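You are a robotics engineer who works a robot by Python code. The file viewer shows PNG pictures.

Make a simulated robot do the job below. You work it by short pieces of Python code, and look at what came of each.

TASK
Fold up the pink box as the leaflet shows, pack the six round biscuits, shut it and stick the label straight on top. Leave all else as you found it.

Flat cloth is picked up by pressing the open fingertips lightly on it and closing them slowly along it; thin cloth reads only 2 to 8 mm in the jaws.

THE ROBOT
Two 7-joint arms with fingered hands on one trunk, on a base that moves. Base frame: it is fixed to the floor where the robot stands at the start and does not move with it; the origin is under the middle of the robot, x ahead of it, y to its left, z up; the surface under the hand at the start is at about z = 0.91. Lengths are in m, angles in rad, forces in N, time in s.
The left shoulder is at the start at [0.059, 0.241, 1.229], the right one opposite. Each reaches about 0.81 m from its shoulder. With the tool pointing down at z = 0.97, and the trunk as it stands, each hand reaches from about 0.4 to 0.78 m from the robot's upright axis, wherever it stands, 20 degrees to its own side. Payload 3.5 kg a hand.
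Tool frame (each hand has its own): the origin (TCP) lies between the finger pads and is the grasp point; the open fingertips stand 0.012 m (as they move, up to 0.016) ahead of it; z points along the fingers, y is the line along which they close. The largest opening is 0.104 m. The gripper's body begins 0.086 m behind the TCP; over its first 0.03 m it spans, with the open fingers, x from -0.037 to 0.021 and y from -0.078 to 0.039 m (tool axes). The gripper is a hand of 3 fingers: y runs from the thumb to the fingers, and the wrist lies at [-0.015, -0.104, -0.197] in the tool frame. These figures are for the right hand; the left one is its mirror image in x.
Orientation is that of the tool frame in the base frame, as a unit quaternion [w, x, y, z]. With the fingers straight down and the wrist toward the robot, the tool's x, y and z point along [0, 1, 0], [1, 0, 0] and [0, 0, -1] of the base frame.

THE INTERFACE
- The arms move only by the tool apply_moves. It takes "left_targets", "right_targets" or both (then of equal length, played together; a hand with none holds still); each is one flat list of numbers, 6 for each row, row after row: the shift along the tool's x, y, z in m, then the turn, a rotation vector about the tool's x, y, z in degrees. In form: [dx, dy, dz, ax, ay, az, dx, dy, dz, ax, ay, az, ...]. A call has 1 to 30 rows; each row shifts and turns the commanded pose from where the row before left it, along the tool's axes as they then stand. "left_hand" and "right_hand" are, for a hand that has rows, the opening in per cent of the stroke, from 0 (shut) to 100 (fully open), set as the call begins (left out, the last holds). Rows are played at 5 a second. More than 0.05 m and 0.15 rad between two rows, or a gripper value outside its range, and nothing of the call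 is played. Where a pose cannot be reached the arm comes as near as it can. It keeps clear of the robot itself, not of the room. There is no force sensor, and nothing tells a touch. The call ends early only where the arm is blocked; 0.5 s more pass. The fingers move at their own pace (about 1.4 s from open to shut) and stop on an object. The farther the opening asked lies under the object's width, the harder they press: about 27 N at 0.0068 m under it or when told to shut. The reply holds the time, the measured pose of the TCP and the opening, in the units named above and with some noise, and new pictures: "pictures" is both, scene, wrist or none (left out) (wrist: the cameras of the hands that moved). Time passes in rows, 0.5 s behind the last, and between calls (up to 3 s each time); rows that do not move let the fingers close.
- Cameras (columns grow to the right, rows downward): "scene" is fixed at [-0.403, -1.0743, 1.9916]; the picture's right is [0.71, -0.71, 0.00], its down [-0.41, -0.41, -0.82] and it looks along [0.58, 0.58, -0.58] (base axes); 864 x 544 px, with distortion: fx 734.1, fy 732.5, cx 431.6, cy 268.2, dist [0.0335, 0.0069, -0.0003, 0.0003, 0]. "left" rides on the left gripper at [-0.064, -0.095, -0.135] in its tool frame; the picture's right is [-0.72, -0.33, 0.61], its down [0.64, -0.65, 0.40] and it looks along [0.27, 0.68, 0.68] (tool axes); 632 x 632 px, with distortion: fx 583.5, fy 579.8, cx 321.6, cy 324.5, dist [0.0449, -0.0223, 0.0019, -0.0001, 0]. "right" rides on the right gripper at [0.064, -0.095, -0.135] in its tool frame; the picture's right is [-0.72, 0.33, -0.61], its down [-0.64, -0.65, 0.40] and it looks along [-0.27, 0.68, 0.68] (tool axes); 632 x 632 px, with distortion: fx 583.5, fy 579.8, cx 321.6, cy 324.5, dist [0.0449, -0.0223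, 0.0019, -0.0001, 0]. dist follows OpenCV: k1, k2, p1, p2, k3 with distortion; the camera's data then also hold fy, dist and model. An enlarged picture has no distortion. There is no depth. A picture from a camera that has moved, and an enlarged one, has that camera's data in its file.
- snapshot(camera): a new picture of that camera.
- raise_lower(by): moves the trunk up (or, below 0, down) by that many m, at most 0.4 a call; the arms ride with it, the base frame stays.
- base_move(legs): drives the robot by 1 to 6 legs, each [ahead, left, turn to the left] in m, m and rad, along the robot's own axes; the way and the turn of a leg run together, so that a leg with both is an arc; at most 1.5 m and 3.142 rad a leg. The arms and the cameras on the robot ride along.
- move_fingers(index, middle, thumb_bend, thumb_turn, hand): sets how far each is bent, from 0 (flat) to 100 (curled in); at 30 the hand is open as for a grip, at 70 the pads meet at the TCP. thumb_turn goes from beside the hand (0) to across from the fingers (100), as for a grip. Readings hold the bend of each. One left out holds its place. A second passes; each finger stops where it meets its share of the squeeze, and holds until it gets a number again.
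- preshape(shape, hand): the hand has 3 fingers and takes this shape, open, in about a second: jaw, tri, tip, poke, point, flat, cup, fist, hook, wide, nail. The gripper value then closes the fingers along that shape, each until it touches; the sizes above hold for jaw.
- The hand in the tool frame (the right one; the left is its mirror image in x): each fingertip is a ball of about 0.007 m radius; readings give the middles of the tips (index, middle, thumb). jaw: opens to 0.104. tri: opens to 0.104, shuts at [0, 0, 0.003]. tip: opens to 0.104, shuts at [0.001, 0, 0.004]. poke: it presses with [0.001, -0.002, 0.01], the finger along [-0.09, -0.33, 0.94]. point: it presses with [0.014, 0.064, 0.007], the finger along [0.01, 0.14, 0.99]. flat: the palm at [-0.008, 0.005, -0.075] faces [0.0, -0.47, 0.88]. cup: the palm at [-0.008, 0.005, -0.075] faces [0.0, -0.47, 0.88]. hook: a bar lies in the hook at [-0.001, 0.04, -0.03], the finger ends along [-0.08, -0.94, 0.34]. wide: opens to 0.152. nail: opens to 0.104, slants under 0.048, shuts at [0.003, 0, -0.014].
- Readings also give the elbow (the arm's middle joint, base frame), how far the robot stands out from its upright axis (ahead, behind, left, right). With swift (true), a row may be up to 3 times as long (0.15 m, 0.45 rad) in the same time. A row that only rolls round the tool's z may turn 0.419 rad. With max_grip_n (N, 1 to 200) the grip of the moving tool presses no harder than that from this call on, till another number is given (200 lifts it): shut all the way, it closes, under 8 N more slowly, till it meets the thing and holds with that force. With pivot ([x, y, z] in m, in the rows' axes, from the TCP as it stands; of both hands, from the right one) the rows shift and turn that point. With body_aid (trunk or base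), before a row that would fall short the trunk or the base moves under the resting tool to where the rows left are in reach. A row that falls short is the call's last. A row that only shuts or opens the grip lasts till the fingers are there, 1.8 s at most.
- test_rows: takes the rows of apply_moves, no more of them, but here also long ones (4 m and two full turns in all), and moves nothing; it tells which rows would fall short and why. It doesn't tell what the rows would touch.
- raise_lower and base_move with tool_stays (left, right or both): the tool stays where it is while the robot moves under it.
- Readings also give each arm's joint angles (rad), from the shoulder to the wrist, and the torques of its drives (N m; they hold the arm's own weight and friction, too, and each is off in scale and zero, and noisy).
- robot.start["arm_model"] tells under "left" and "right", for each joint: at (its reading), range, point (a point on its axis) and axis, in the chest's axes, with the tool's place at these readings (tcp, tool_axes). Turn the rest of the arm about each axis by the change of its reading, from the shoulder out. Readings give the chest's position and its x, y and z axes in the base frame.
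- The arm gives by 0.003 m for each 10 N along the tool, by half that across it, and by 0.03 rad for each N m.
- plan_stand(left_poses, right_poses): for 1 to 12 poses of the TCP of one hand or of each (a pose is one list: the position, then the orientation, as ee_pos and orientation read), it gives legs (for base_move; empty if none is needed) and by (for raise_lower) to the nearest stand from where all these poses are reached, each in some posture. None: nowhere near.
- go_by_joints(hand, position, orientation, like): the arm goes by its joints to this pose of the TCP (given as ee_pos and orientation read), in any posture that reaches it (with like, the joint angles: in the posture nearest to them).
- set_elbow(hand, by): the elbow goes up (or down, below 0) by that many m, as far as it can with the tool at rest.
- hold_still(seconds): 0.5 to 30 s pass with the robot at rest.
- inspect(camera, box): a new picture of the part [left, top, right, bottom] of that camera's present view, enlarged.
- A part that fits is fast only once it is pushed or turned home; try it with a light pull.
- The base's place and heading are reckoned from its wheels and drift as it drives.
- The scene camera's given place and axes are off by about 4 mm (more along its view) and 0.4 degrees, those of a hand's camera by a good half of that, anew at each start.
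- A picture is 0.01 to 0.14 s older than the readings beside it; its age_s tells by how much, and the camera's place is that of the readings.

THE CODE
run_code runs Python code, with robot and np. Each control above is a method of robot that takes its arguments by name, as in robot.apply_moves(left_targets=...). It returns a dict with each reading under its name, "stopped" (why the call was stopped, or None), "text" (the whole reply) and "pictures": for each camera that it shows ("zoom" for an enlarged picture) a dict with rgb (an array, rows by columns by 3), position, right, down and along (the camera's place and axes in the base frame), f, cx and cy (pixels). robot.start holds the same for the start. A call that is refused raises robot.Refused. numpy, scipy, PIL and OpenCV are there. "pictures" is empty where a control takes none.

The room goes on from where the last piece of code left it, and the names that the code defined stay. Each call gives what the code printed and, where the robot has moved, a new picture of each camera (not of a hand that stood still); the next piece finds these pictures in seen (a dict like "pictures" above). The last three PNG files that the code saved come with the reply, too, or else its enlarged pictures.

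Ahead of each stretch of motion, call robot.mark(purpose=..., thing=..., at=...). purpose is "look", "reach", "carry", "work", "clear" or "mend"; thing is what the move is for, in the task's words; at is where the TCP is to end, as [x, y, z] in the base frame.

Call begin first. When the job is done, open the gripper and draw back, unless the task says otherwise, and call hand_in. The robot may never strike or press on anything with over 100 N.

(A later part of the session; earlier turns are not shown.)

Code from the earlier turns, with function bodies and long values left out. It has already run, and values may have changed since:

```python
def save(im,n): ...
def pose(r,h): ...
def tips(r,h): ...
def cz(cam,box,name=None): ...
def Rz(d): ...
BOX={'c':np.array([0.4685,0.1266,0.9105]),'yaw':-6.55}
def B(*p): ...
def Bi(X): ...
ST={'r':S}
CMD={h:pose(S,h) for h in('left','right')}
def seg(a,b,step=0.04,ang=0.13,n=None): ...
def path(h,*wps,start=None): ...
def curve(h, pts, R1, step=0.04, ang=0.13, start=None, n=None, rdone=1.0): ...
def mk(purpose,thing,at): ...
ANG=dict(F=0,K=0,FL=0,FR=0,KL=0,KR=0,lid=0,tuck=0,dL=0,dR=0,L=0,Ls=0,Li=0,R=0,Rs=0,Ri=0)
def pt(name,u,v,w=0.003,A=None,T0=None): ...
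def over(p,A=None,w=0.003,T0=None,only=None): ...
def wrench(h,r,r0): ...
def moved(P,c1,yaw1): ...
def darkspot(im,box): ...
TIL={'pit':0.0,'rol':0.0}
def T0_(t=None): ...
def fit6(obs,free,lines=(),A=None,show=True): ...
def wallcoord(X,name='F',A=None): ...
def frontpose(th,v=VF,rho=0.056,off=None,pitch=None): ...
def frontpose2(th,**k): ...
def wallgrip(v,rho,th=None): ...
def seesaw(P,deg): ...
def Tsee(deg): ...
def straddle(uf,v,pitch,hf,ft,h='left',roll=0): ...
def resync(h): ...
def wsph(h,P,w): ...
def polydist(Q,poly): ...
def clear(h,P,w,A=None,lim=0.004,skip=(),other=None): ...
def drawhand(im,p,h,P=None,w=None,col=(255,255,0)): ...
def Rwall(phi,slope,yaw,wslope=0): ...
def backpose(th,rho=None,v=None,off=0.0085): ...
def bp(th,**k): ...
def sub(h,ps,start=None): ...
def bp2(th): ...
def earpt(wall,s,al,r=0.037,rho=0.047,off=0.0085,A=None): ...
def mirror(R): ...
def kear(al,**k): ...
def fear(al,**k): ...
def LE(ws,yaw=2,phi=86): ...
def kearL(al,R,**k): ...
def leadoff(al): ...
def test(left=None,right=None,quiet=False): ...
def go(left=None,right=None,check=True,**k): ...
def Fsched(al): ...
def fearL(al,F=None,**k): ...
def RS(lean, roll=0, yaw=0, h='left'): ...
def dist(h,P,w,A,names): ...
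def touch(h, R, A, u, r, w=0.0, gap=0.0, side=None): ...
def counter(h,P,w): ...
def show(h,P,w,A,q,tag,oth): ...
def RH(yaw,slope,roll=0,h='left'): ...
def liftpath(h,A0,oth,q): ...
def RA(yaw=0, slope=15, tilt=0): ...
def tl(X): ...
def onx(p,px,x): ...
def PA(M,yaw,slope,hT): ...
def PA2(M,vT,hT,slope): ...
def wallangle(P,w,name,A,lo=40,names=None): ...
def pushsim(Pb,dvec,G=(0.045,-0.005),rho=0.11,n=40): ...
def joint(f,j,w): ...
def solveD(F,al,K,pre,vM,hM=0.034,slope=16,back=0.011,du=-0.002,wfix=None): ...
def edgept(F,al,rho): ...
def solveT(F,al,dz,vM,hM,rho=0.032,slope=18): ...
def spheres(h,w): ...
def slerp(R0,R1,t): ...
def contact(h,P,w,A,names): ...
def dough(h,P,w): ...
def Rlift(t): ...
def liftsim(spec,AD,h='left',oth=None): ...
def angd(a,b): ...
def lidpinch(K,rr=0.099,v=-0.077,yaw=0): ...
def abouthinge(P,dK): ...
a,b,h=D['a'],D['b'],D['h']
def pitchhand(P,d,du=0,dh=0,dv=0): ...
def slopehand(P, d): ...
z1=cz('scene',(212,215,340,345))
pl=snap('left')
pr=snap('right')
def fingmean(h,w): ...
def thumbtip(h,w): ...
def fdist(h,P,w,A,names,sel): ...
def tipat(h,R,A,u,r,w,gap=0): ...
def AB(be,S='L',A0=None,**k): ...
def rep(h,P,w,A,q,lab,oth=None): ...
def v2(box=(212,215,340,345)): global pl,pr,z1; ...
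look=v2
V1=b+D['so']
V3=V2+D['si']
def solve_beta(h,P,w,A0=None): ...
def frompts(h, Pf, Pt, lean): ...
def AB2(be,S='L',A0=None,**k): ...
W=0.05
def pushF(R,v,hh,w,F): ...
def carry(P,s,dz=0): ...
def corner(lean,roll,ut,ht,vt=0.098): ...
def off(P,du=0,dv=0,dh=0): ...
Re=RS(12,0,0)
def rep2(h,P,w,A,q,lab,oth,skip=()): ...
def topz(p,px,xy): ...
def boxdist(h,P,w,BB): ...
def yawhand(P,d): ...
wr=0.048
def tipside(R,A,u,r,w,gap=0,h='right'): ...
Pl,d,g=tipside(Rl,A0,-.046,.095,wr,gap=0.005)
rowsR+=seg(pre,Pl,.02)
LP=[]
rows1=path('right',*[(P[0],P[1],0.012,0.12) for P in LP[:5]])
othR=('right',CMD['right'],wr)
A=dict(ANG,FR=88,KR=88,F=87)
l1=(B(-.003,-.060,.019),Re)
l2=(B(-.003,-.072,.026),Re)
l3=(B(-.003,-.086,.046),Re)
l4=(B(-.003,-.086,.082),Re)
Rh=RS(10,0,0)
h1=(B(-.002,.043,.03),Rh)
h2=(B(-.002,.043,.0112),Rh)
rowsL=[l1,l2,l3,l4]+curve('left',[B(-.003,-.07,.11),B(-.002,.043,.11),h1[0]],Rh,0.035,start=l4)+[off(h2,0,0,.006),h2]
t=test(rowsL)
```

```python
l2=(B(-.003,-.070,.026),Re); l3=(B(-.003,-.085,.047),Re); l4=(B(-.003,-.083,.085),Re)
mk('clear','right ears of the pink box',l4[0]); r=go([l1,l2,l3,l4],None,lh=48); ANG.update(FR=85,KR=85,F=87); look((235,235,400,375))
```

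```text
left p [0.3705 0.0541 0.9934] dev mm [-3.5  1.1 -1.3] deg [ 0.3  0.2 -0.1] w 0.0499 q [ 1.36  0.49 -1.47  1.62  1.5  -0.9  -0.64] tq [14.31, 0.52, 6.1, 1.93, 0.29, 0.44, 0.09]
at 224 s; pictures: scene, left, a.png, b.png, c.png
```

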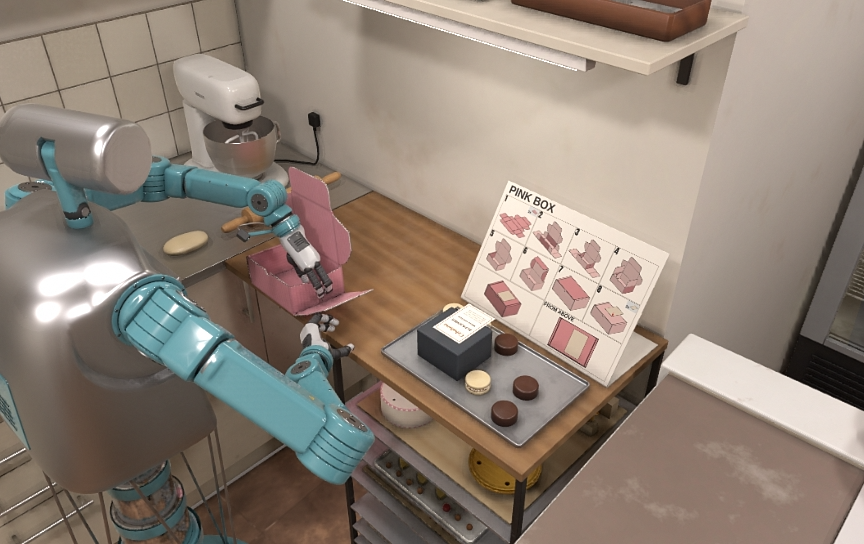

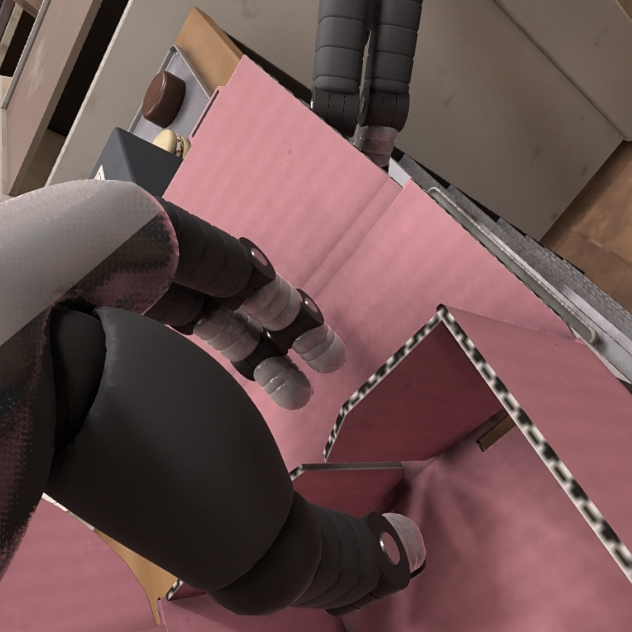

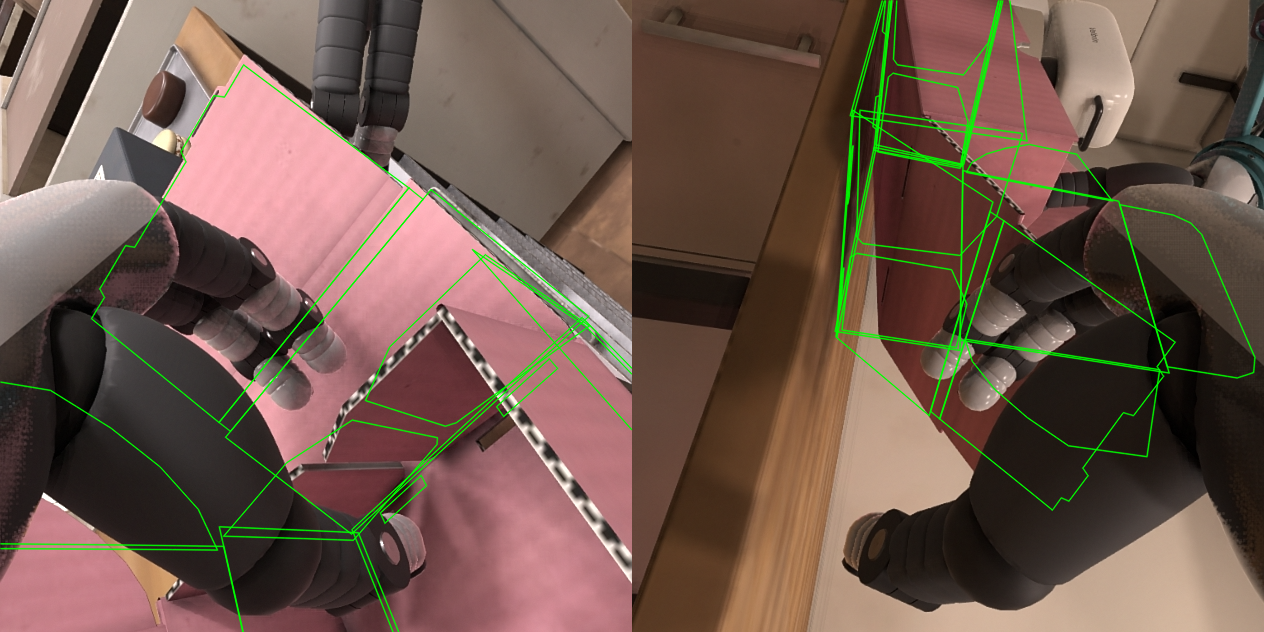

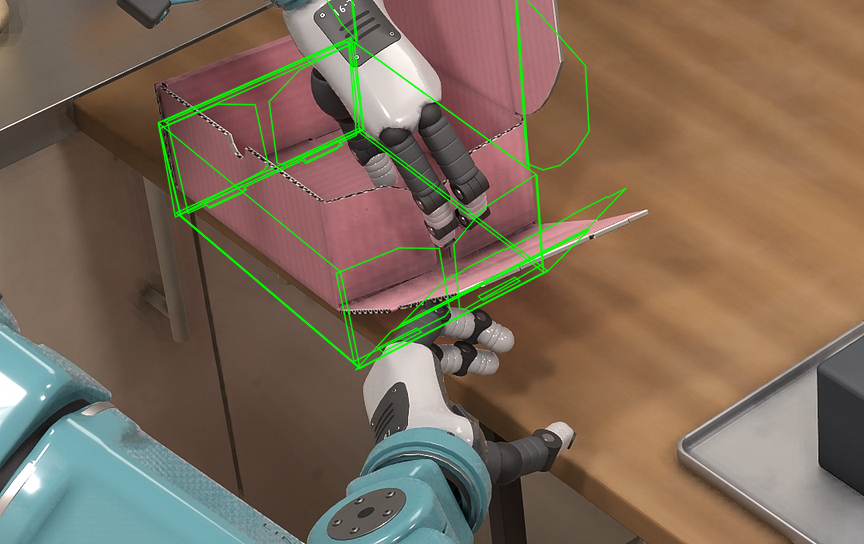

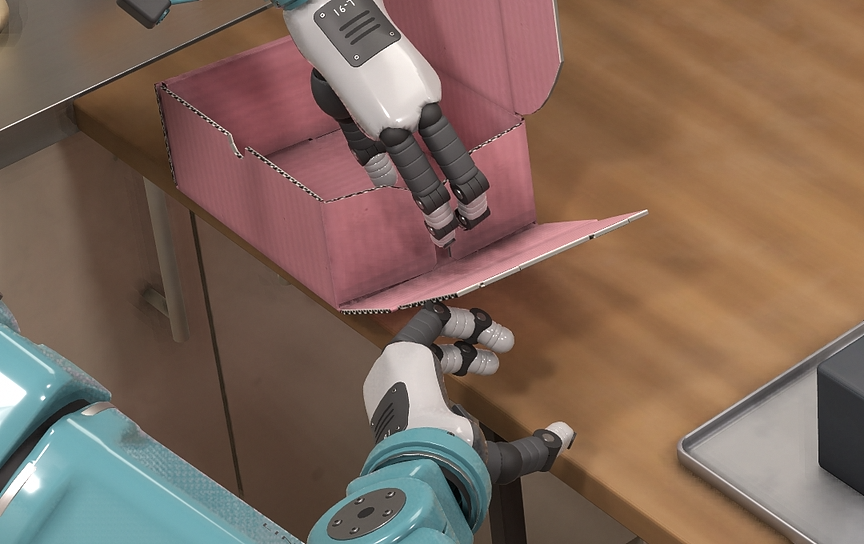

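```python
obs=[(z1,'F',(-a-h,-.1,.0015),(324,200)),(z1,'base',(-a,-.1,.0015),(338,308)),(z1,'base',(-a,.1025,.0015),(177,186)),(z1,'L',(-.0703,V1,0),(156,84)),(z1,'K',(a+h,-.1,.0015),(524,118)),(z1,'base',(a,-.1,.003),(537,224)),
(z1,'Ri',(.063,-V3,.003),(647,211)),(z1,'Ri',(-.063,-V3,.003),(461,290)),
(pl,'Ri',(-.063,-V3,.003),(245,55)),(pl,'R',(-.0703,-V1,.003),(411,181)),(pl,'F',(-a-h,-.1,.0015),(442,309)),(pl,'base',(-.0225,-.0965,.003),(480,446)),(pl,'base',(-a,-.1015,.003),(575,338)),(pl,'K',(a+h,-.1,.003),(163,597)),
(pl,'FR',(-.123,-.164,.003),(326,460)),(pl,'KR',(.123,-.164,.0015),(301,466)),(pl,'KR',(.0755,-.164,.0015),(402,465)),
(pr,'base',(-a,-.1025,.0015),(295,116)),(pr,'R',(.0703,-V1,0),(308,433)),(pr,'R',(-.0703,-V1,0),(391,214))]
ANG.update(fit6(obs,['x','y','z','yaw','rol','pit','F','K','R','FR','KR']))
print(BOX,TIL); T0=T0_()
for n,p in[('FL',(-a,.1)),('KL',(a,.1)),('FR',(-a,-.1)),('KR',(a,-.1))]: print(n,np.round(pt('base',*p,0,T0=T0),4))
save(np.hstack([over(pl,ANG,T0=T0),over(pr,ANG,T0=T0)]),'a.png'); save(over(z1,ANG,T0=T0),'b.png')
```

```text
c [0.3912 0.1502 0.9249] yaw -6.41 {'pit': 2.3, 'rol': -6.9} {'F': 90.0, 'K': 89.1, 'R': 26.9, 'FR': 85.2, 'KR': 84.0} res mm [1.9 1.  0.7 1.  2.1 1.7 0.8 3.1 2.3 2.5 3.  2.4 2.7 1.7 2.1 0.7 0.6 1.1 4.2 2.3]
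{'c': array([0.3912, 0.1502, 0.9249]), 'yaw': np.float64(-6.40957337754492)} {'pit': np.float64(2.3336504388469392), 'rol': np.float64(-6.942093814527074)}
FL [0.3338 0.2566 0.9156]
KL [0.4698 0.2413 0.91  ]
FR [0.3126 0.0592 0.9398]
KR [0.4486 0.0439 0.9342]
at 224 s; pictures: a.png, b.png
```

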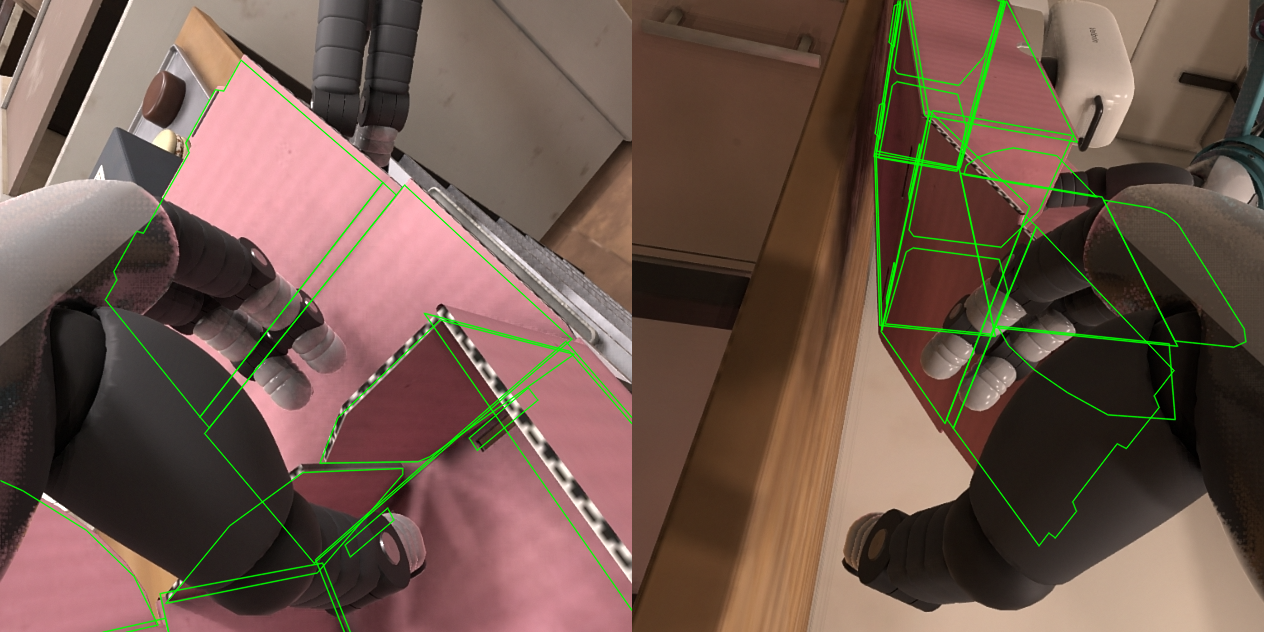

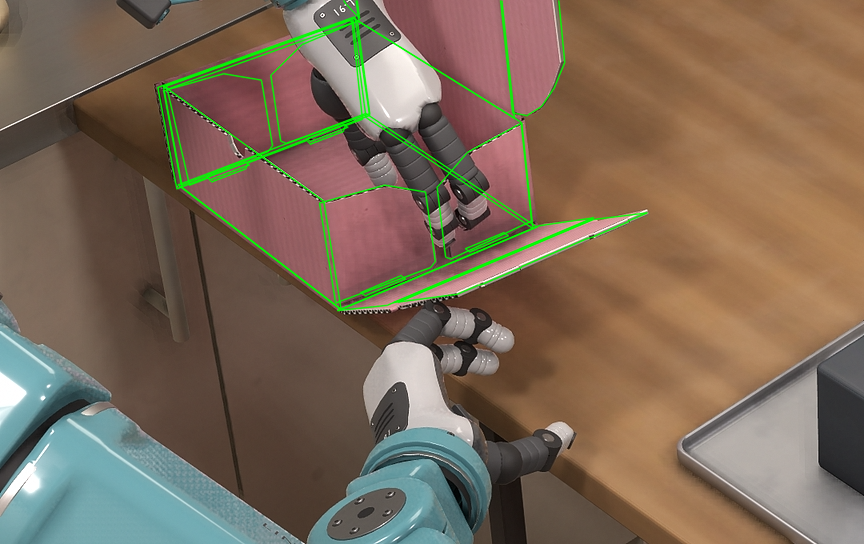

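```python
tilted=dict(c=BOX['c'].copy(),yaw=BOX['yaw'],T=T0_()[0].copy()); At=dict(ANG)
flatc=np.array([0.3905,0.1495,0.9097]); TIL.update(pit=0,rol=0); BOX['c']=flatc
def untilt(P):
    Rw=Rz(tilted['yaw']); M=Rw@tilted['T'].T@Rw.T; return (flatc+M@(P[0]-tilted['c']),M@P[1])
W2=0.036; Rh=RS(10,0,0); h1=(B(-.002,.040,.045),Rh); h2=(B(-.002,.040,.0112),Rh)
s1=(CMD['left'][0]+[0,0.004,0.032],CMD['left'][1])
rowsL=[s1]+curve('left',[s1[0]+[0,.03,.02],B(-.002,.04,.135),h1[0]],Rh,0.035,start=s1)+seg(h1,h2,.009)
for P in rowsL: print(np.round(Bi(P[0]),3),'T:',clear('left',untilt(P),W,At,0.008),'| F:',clear('left',P,W2,dict(At,R=48),0.008,other=othR))
t=test(rowsL); print(dist('right',untilt(pose(ST['r'],'right')),wr,At,['R','Rs','Ri']))
for L in range(30,60,2):
    A=dict(At,R=L)
    if dist('right',pose(ST['r'],'right'),wr,A,['R','Rs','Ri'])[0]>0 and contact('right',pose(ST['r'],'right'),wr,A,['R','Rs','Ri'])[4][2]>0: print(L,contact('right',pose(ST['r'],'right'),wr,A,['R','Rs','Ri'])); break
```

```text
[-0.006 -0.094  0.117] T:  | F: 
[-0.007 -0.065  0.126] T:  | F: 
[-0.006 -0.034  0.126] T:  | F: 
[-0.005 -0.005  0.118] T:  | F: 
[-0.003  0.02   0.101] T:  | F: 
[-0.002  0.035  0.075] T:  | F: 
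[-0.002  0.04   0.045] T:  | F: 
[-0.002  0.04   0.037] T: base/itip 7 | F: 
[-0.002  0.04   0.028] T: base/itip -2; table/itip 1 | F: 
[-0.002  0.04   0.02 ] T: base/itip -7; table/itip -7 | F: base/itip 5; table/itip 8
[-0.002  0.04   0.011] T: base/ttip -8; Li/tIP 8; table/itip -8 | F: base/itip -4; table/itip -1
11 every row is in reach
(np.float64(0.002776560787996438), 'Ri', 'mPIP')
46 ('Ri', 'mPIP', array([-0.0635, -0.2421]), array([ 0.3027, -0.0454,  1.0078]), array([0.4117, 0.645 , 0.6438]))
at 224 s; pictures: scene
```

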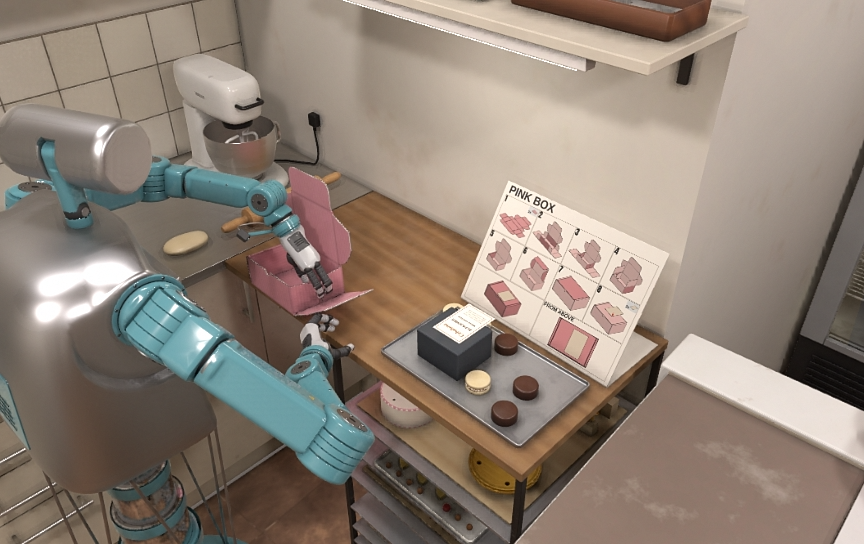

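```python
Rn=off(CMD['right'],.008,.012,0)
rowsR=[CMD['right']]*(len(rowsL)-2)+seg(CMD['right'],Rn,n=2)
mk('reach','floor of the pink box',h2[0]); r=go(rowsL,rowsR,lh=35,rh=32); ANG.update(R=52,FR=86,KR=86); look((235,225,400,365)); print(Bi(tips(ST['r'],'left')))
```

```text
left p [0.3907 0.189  0.9263] dev mm [-2.3 -0.5  5.4] deg [-0.5 -0.1  0.3] w 0.0376 q [ 1.2   0.71 -1.4   1.43  1.8  -0.94 -1.24] tq [8.3, 2.81, 1.83, 0.95, -0.65, -0.49, -0.07]
right p [ 0.3358 -0.0805  0.9551] dev mm [-1.1  0.6  0.3] deg [ 0.3 -0.4 -0. ] w 0.0489 q [ 0.68  0.99 -1.43  2.09  2.12  0.48 -2.25] tq [9.89, 4.78, 3.77, 3.49, -0.35, 0.09, 0.12]
[[-0.0097  0.0147  0.0133]
 [ 0.0072  0.0134  0.0154]
 [-0.0037  0.0652  0.0131]]
at 227 s; pictures: scene, right, left, a.png, b.png, c.png
```

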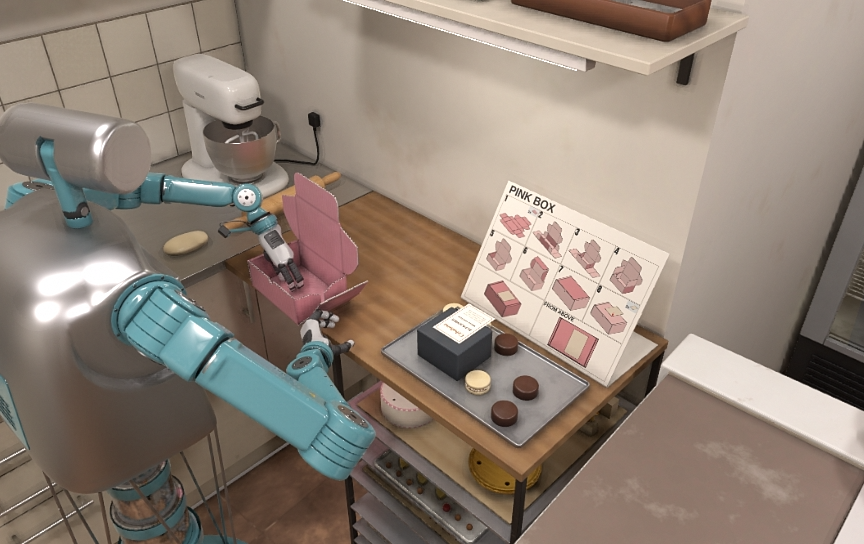

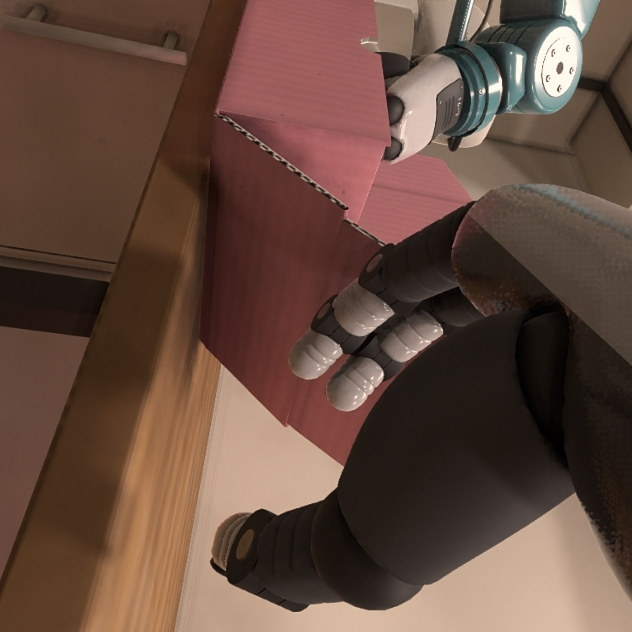

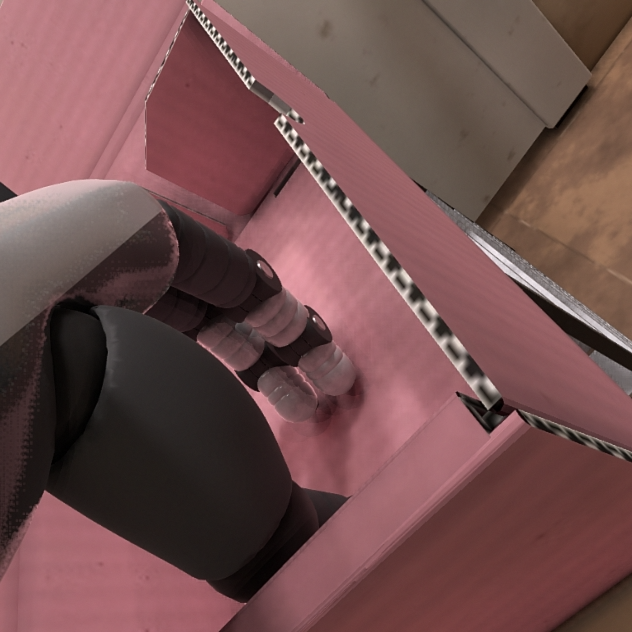

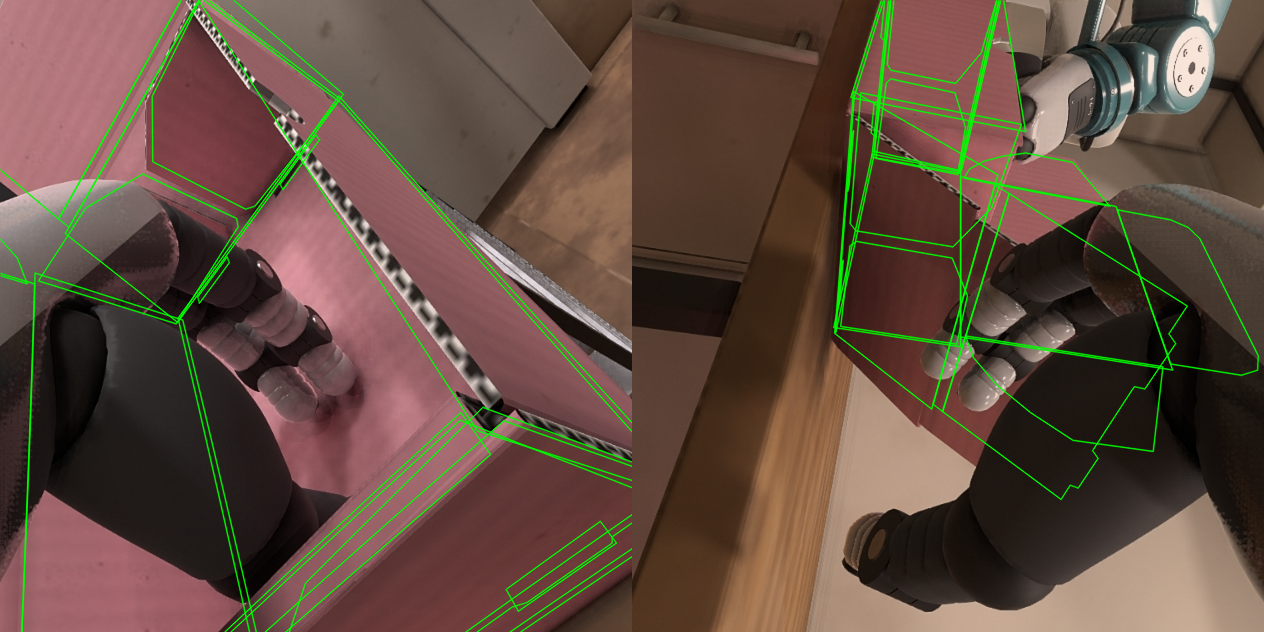

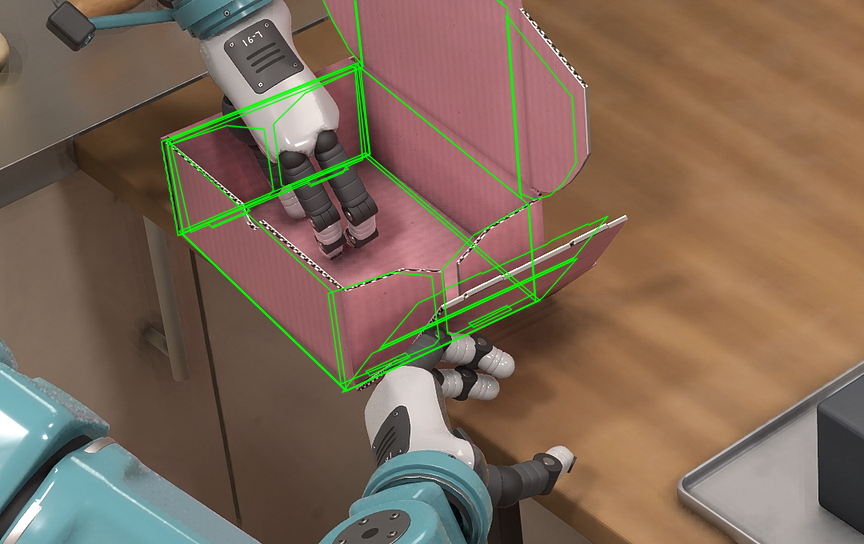

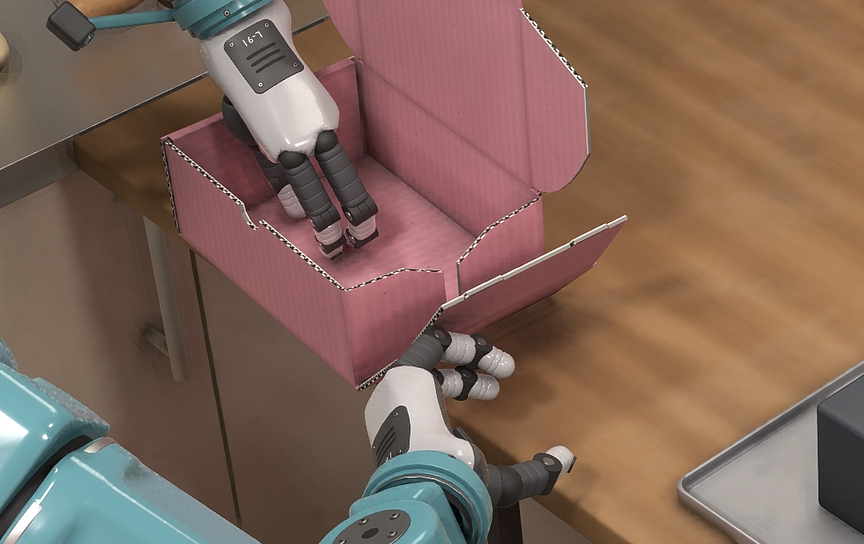

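```python
obs=[(z1,'F',(-a-h,-.1,.0015),(344,289)),(z1,'base',(-a,-.1,.0015),(356,387)),(z1,'base',(-a,.1025,.0015),(178,232)),(z1,'L',(-.0703,V1,0),(162,139)),(z1,'K',(a+h,-.1,.0015),(540,194)),(z1,'base',(a-.0015,.094,.003),(366,153)),
(z1,'Ri',(.063,-V3,.003),(626,216)),(z1,'Ri',(-.063,-V3,.003),(442,306)),(z1,'dR',(.247,-.1555,.003),(584,87)),(z1,'FR',(-.123,-.164,0),(442,271)),(z1,'KR',(.123,-.164,0),(459,264)),
(pl,'L',(-.0703,V1,0),(521,414)),(pl,'F',(-a-h,.1,.0015),(495,402)),(pl,'base',(-.0225,-.0965,.003),(276,194)),(pl,'FR',(-.123,-.164,.003),(147,169)),(pl,'base',(-a,-.1015,.003),(328,98)),
(pr,'base',(-a,-.1025,.0015),(218,114)),(pr,'base',(a,-.1025,.0015),(200,340)),(pr,'R',(.0703,-V1,0),(287,426)),(pr,'R',(-.0703,-V1,0),(345,209)),(pr,'F',(-a-h,-.1,0),(389,145))]
ANG.update(fit6(obs,['x','y','z','yaw','rol','pit','F','K','R','FR','KR']))
TIL.update(pit=0,rol=0); BOX['c'][2]=0.9097
ANG.update(fit6(obs,['x','y','yaw','F','K','R','FR','KR']))
othL=('left',pose(ST['r'],'left'),0.038); q=ST['r']['right_joint angles']; LP=[]
print(np.round(Bi(CMD['right'][0]),3),np.round(Bi(CMD['left'][0]),3))
for L,lean,roll,u,r in [(62,50,24,-.028,.110),(75,38,30,-.016,.116),(86,26,34,-.006,.122)]:
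    A=dict(ANG,R=L,FR=88,KR=88); P,d,g=tipside(RS(lean,roll,0,'right'),A,u,r,wr); c=contact('right',P,wr,A,['R','Rs','Ri']); q=rep2('right',P,wr,A,q,(L,g[2],np.round(c[2],3),np.round(c[4],1)),othL,('R','Rs','Ri')); LP.append(P)
for be,lean,roll,u,r in [(2,20,34,-.003,.047),(14,15,30,-.001,.049),(28,12,26,-.001,.049),(45,10,22,-.001,.048),(62,9,18,-.001,.047),(78,8,15,-.001,.046),(92,8,13,-.001,.045)]:
    A=AB(be,'R'); P,d,g=tipat('right',RS(lean,roll,0,'right'),A,u,r,wr); c=contact('right',P,wr,A,['Rs','Ri']); q=rep2('right',P,wr,A,q,(be,g[2],np.round(c[2],3)),othL,('Rs','Ri')); LP.append(P)
```

```text
c [0.3934 0.1493 0.9106] yaw -4.21 {'pit': -0.0, 'rol': 0.1} {'F': 89.7, 'K': 88.2, 'R': 49.2, 'FR': 86.4, 'KR': 83.9} res mm [1.3 0.2 1.5 2.  1.1 2.2 0.8 1.3 1.3 0.9 1.5 1.7 2.2 2.5 2.5 3.6 0.6 2.1 3.  2.4 2. ]
c [0.3936 0.1494 0.9097] yaw -4.20 {'pit': 0.0, 'rol': 0.0} {'F': 89.5, 'K': 88.2, 'R': 49.3, 'FR': 86.2, 'KR': 84.2} res mm [1.6 0.5 2.3 2.1 1.3 3.1 0.7 1.1 1.4 1.1 1.6 1.3 1.4 2.4 2.5 4.1 1.1 1.9 3.  2.1 1.7]
[-0.04  -0.234  0.045] [-0.004  0.04   0.011]
(62, 'mPIP', array([-0.057, -0.251]), array([0.1, 0.9, 0.5])) [-0.032 -0.21   0.072] |  | q [ 1.17  0.97 -1.84  2.11  2.28  0.49 -1.96] m 0.40 e 0.000 elb [ 0.1  -0.43  1.19] wr [ 0.19 -0.2   1.07]
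(75, 'iDIP', array([-0.034, -0.229]), array([0.1, 1. , 0.3])) [-0.02  -0.176  0.095] |  | q [ 1.39  0.89 -1.93  2.03  2.23  0.32 -1.56] m 0.48 e 0.000 elb [ 0.14 -0.42  1.22] wr [ 0.24 -0.19  1.09]
(86, 'iDIP', array([-0.022, -0.239]), array([0.1, 1. , 0.1])) [-0.01  -0.15   0.107] |  | q [ 1.01  0.83 -1.33  1.87  1.67 -0.19 -0.98] m 0.64 e 0.000 elb [ 0.12 -0.4   1.15] wr [ 0.29 -0.18  1.11]
(2, 'itip', array([-0.011, -0.226])) [-0.007 -0.138  0.113] |  | q [ 0.85  0.71 -1.04  1.79  1.69 -0.48 -1.02] m 0.72 e 0.000 elb [ 0.12 -0.38  1.12] wr [ 0.31 -0.18  1.12]
(14, 'itip', array([-0.009, -0.229])) [-0.004 -0.127  0.117] |  | q [ 0.87  0.62 -0.95  1.73  1.61 -0.68 -0.91] m 0.78 e 0.000 elb [ 0.13 -0.36  1.11] wr [ 0.33 -0.16  1.14]
(28, 'itip', array([-0.009, -0.229])) [-0.004 -0.115  0.117] |  | q [ 0.9   0.54 -0.93  1.69  1.52 -0.81 -0.83] m 0.82 e 0.000 elb [ 0.15 -0.34  1.11] wr [ 0.34 -0.14  1.16]
(45, 'itip', array([-0.009, -0.229])) [-0.004 -0.101  0.111] |  | q [ 0.94  0.47 -0.95  1.64  1.46 -0.89 -0.76] m 0.87 e 0.000 elb [ 0.16 -0.32  1.11] wr [ 0.35 -0.12  1.16]
(62, 'itip', array([-0.009, -0.228])) [-0.004 -0.091  0.102] |  | q [ 0.98  0.42 -0.99  1.59  1.4  -0.93 -0.71] m 0.82 e 0.000 elb [ 0.17 -0.3   1.12] wr [ 0.36 -0.1   1.17]
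(78, 'itip', array([-0.009, -0.228])) [-0.004 -0.084  0.09 ] | R/ttip 4 | q [ 1.    0.38 -1.02  1.55  1.38 -0.96 -0.69] m 0.79 e 0.000 elb [ 0.18 -0.29  1.12] wr [ 0.36 -0.08  1.16]
(92, 'itip', array([-0.009, -0.227])) [-0.004 -0.082  0.079] | FR/ttip 9; R/ttip 1 | q [ 1.01  0.37 -1.05  1.52  1.35 -0.96 -0.68] m 0.77 e 0.000 elb [ 0.18 -0.29  1.12] wr [ 0.36 -0.08  1.16]
at 227 s; pictures: none, as the robot has not moved
```

```python
rows1=path('right',*[(P[0],P[1],0.02,0.13) for P in LP[:3]]); rows1+=path('right',*[(P[0],P[1],0.012,0.12) for P in LP[3:6]],start=rows1[-1]); t=test(None,rows1)
if 'every row is in reach' in t:
    mk('work','right side wall of the pink box',LP[5][0]); r=go(None,rows1,rh=32); ANG.update(AB(28,'R')); look((235,225,400,365))
```

```text
13 every row is in reach
right p [0.3816 0.0359 1.0277] dev mm [0.6 0.7 1.1] deg [-0.1 -0.4 -0.2] w 0.0478 q [ 1.58  0.64 -1.89  1.7   2.51 -0.23 -1.34] tq [15.59, -1.62, 5.06, 0.95, 0.25, 0.09, 0.17]
at 230 s; pictures: scene, right, a.png, b.png, c.png
```

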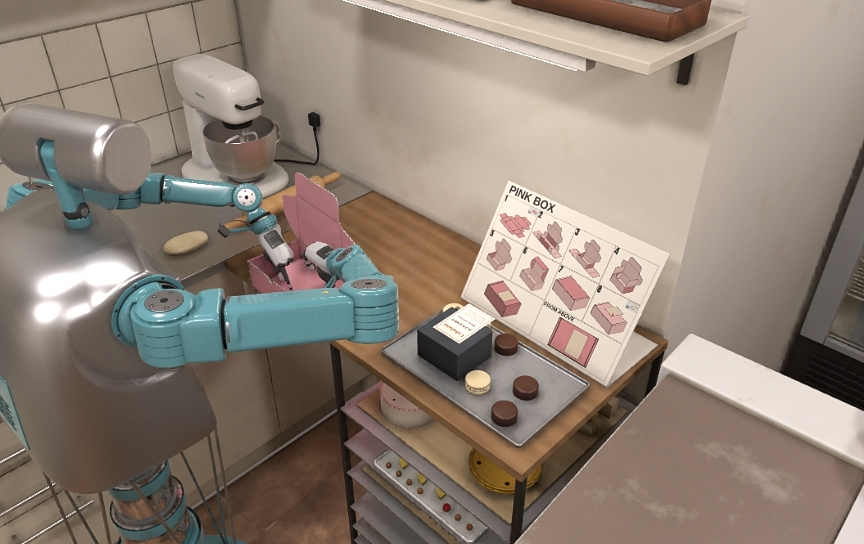

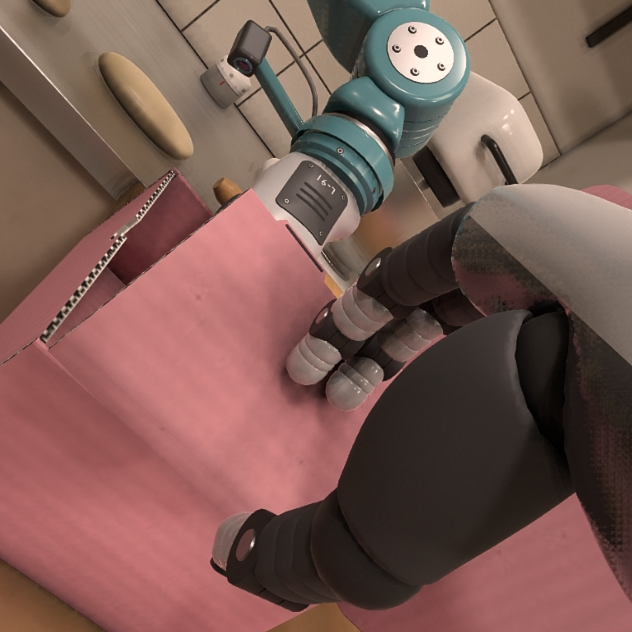

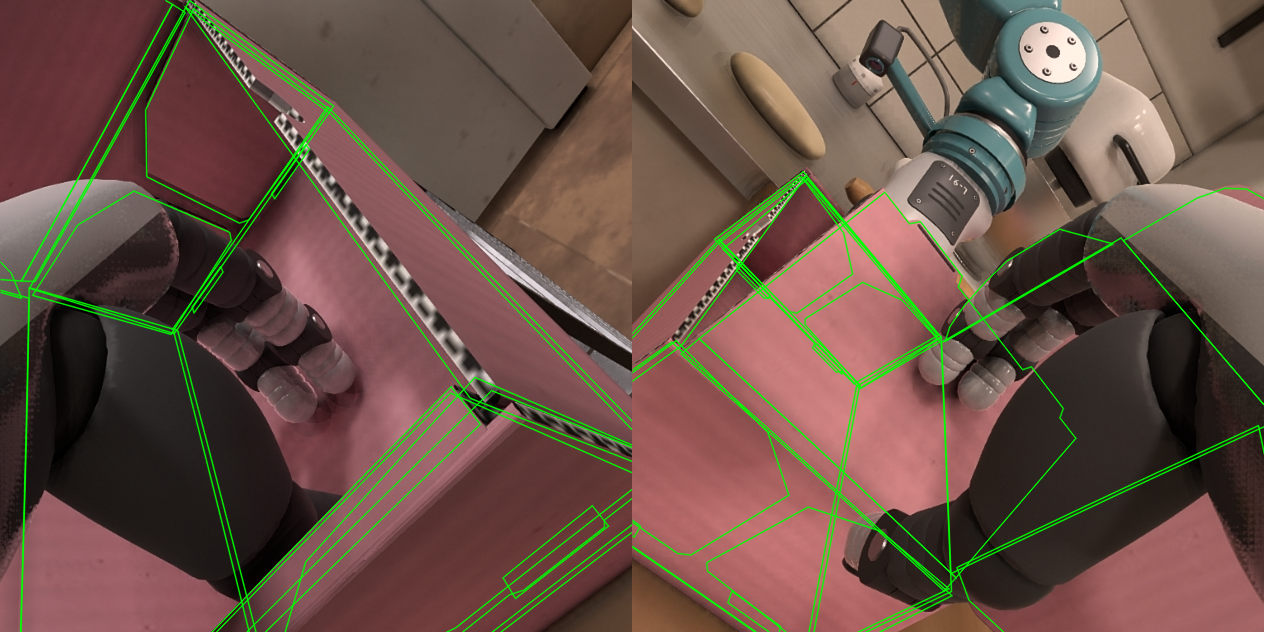

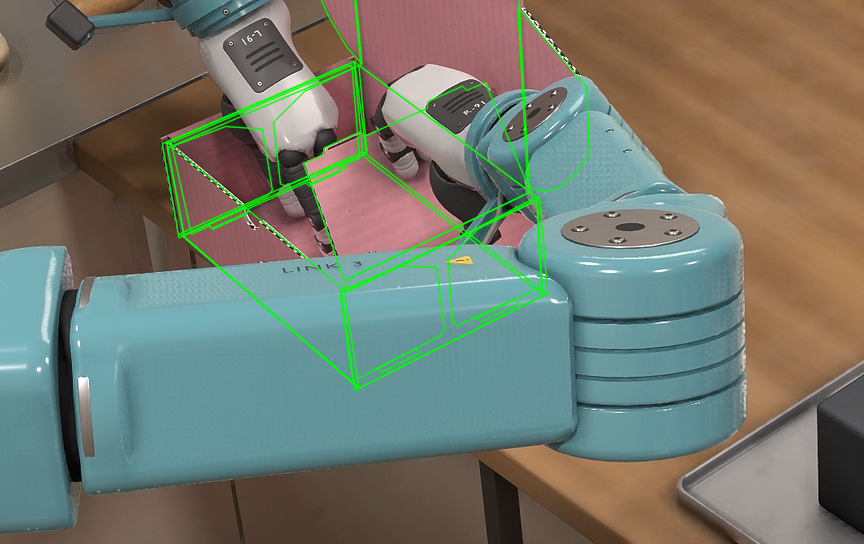

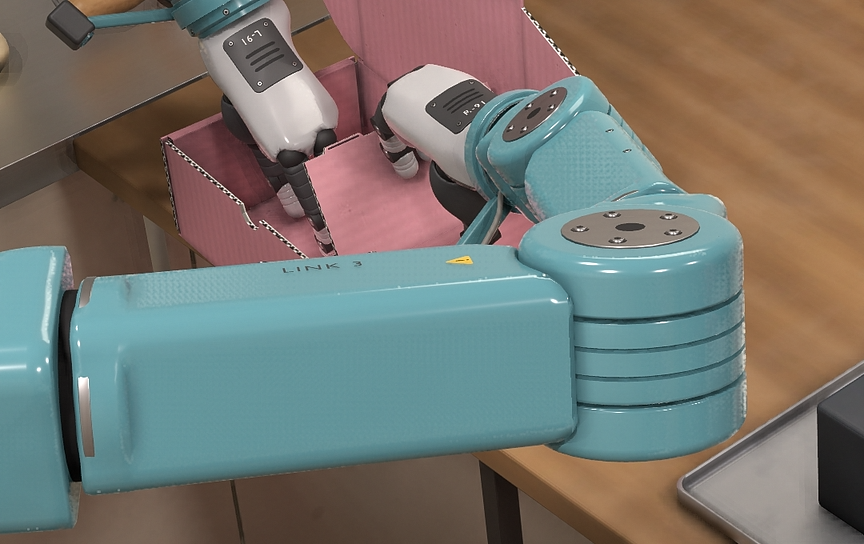

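```python
LP2=LP[6:]
for be,lean,roll,u,r in [(108,6,10,-.001,.045),(126,4,7,-.001,.046)]:
    A=AB2(be,'R'); P,d,g=tipat('right',RS(lean,roll,0,'right'),A,u,r,wr); q=rep2('right',P,wr,A,q,(be,g[2]),othL,('Rs','Ri')); LP2.append(P)
print([clear('left',othL[1],.038,AB(be,'R'),0.03,skip=('base','L','Ls','Li','FL','KL','F','K','lid')) for be in(60,75,90)])
rows1=path('right',*[(P[0],P[1],0.012,0.12) for P in LP2]); t=test(None,rows1)
if 'every row is in reach' in t:
    mk('work','right inner wall of the pink box',LP2[-1][0]); r=go(None,rows1,rh=32); ANG.update(AB2(126,'R')); look((235,225,400,365))
```

```text
(108, 'itip') [-0.004 -0.082  0.07 ] | KR/ttip 8; FR/ttip 6; R/ttip 2 | q [ 1.05  0.34 -1.08  1.47  1.37 -1.   -0.67] m 0.74 e 0.000 elb [ 0.18 -0.28  1.12] wr [ 0.37 -0.07  1.16]
(126, 'itip') [-0.004 -0.085  0.056] | FR/ttip 9; R/ttip 5 | q [ 1.07  0.32 -1.11  1.41  1.38 -1.03 -0.68] m 0.72 e 0.000 elb [ 0.19 -0.27  1.13] wr [ 0.38 -0.06  1.15]
['Ri/mMCP 30; table/itip 5', 'Ri/mMCP 17; table/itip 5', 'Ri/mPIP 9; table/itip 5']
10 every row is in reach
right p [0.3821 0.0671 0.9669] dev mm [-1.6  2.   1.2] deg [ 0.1 -0.2 -0.2] w 0.0497 q [ 1.69  0.29 -2.1   1.41  2.36 -0.4  -0.96] tq [17.13, -0.19, 3.07, -0.49, 0.05, -0.01, 0.04]
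at 233 s; pictures: scene, right, a.png, b.png, c.png
```

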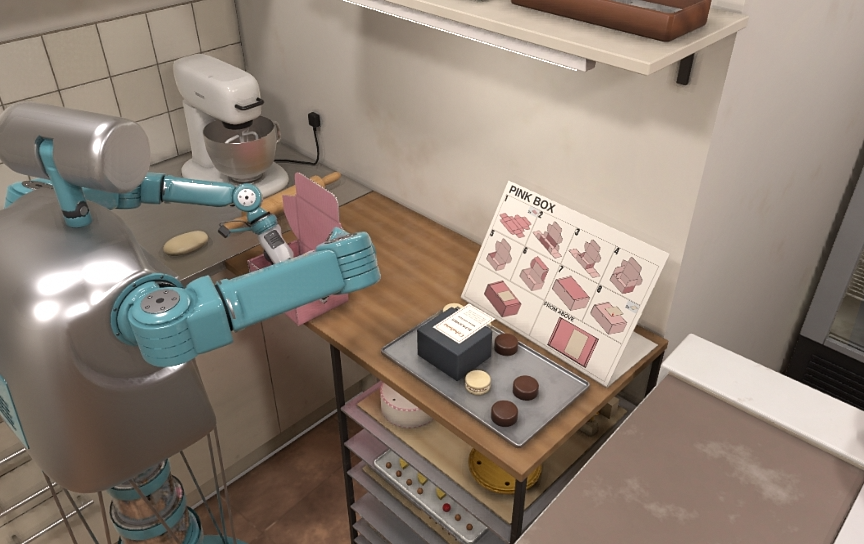

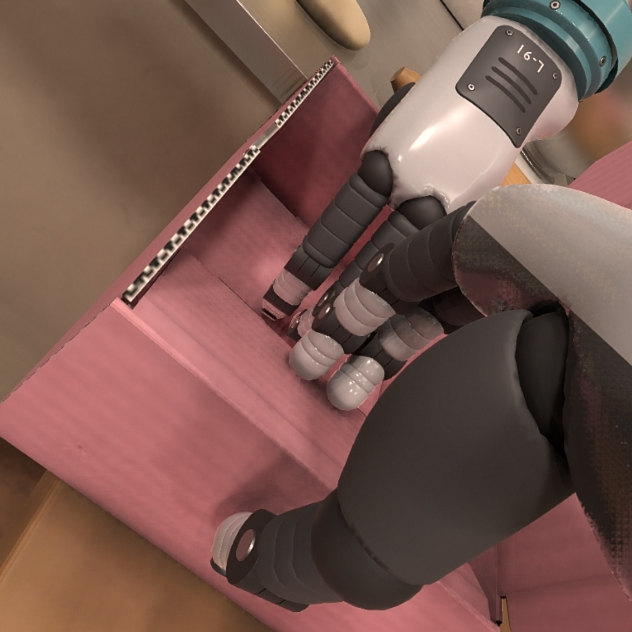

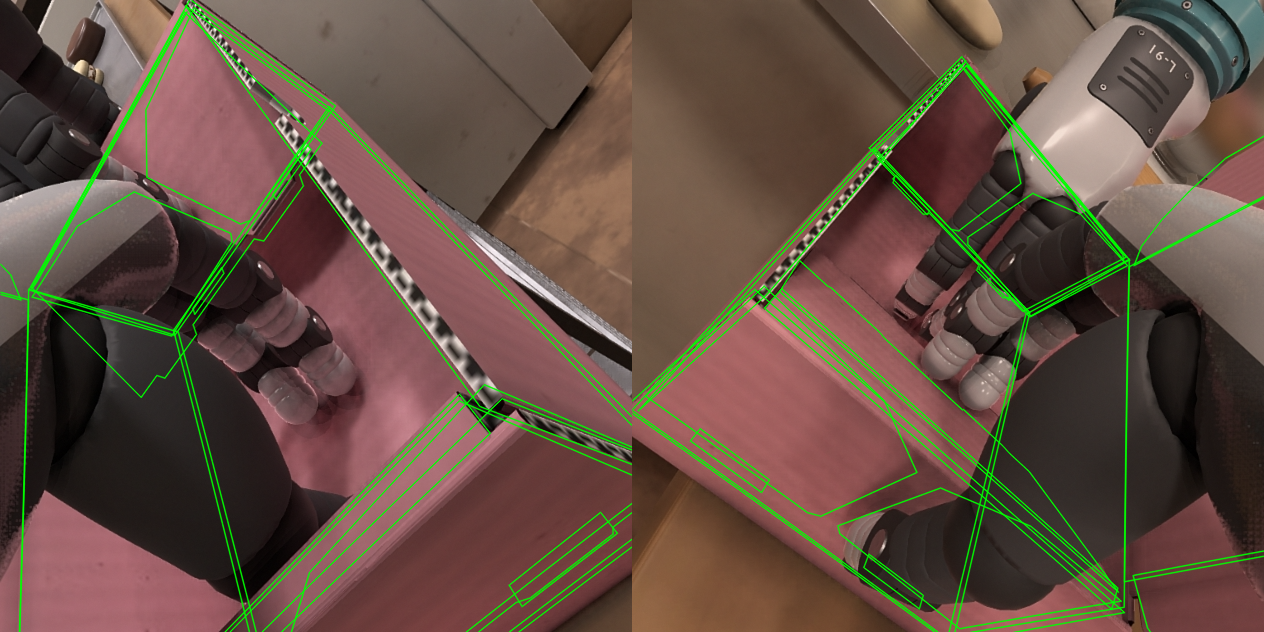

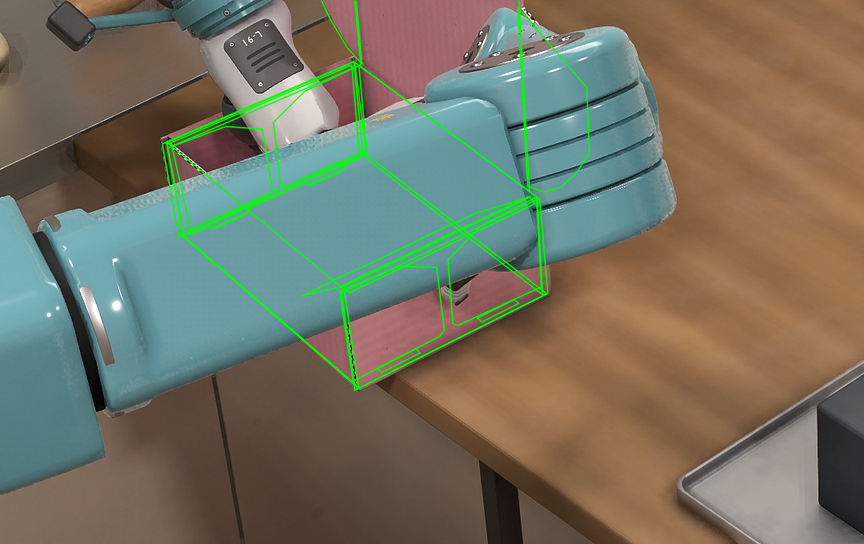

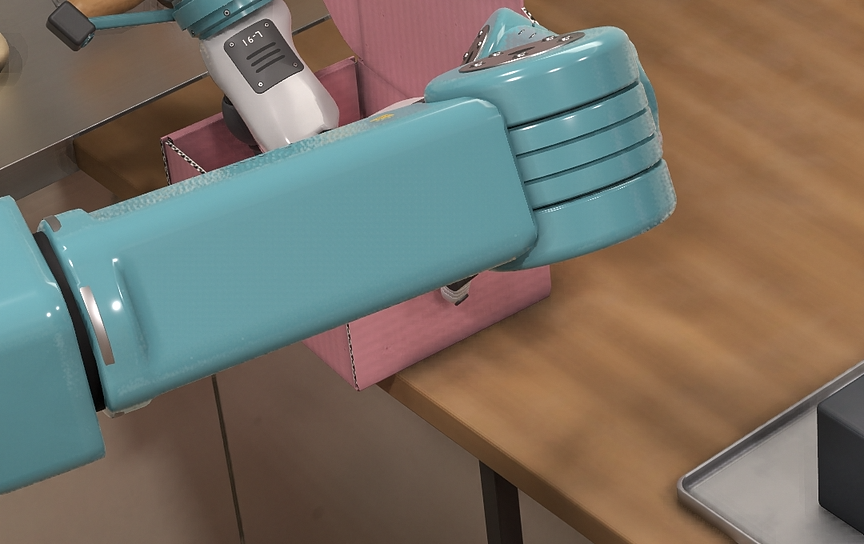

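```python
K2=(B(-.003,-.090,.044),RS(3,3,0,'right')); K3=(B(-.002,-.097,.031),RS(1,0,0,'right'))
rows1=path('right',(K2[0],K2[1],.005),(K3[0],K3[1],.005))
mk('work','right inner wall of the pink box',K3[0]); r=go(None,rows1+[K3]*2,rh=18,max_grip_n=27); print(Bi(tips(ST['r'],'right')))
z2=cz('left',(140,60,380,300)); save(z2['rgb'],'a.png')
K5=(B(-.002,-.102,.0315),RS(0,4,0,'right'))
mk('work','tabs of the right inner wall',K5[0]); r=go(None,seg(CMD['right'],K5,n=4)+[K5]*4,rh=0); print(Bi(tips(ST['r'],'right')))
ANG.update(Rs=84,Ri=96); z3=cz('left',(140,60,380,300)); save(z3['rgb'],'b.png')
```

```text
right p [0.3837 0.0536 0.9413] dev mm [-0.8  0.8  0.6] deg [ 0.2  0.1 -0.3] w 0.0266 q [ 1.67  0.23 -2.12  1.31  2.3  -0.53 -0.89] tq [17.29, 1.83, 2.76, -0.95, -0.03, -0.21, -0.1]
[[-0.0087 -0.0765  0.0286]
 [ 0.0082 -0.0758  0.029 ]
 [-0.0026 -0.1119  0.0299]]
right p [0.3833 0.0471 0.9394] dev mm [-0.8 -0.7 -1.8] deg [-0.6 -0.  -0.4] w 0.014 q [ 1.62  0.3  -2.05  1.31  2.32 -0.54 -0.96] tq [18.62, -1.31, 5.37, 0.33, 0.56, 0.47, 0.09]
[[-0.0083 -0.0931  0.0294]
 [ 0.008  -0.0918  0.0286]
 [-0.0036 -0.1104  0.0277]]
at 237 s; pictures: scene, right, a.png, b.png
```

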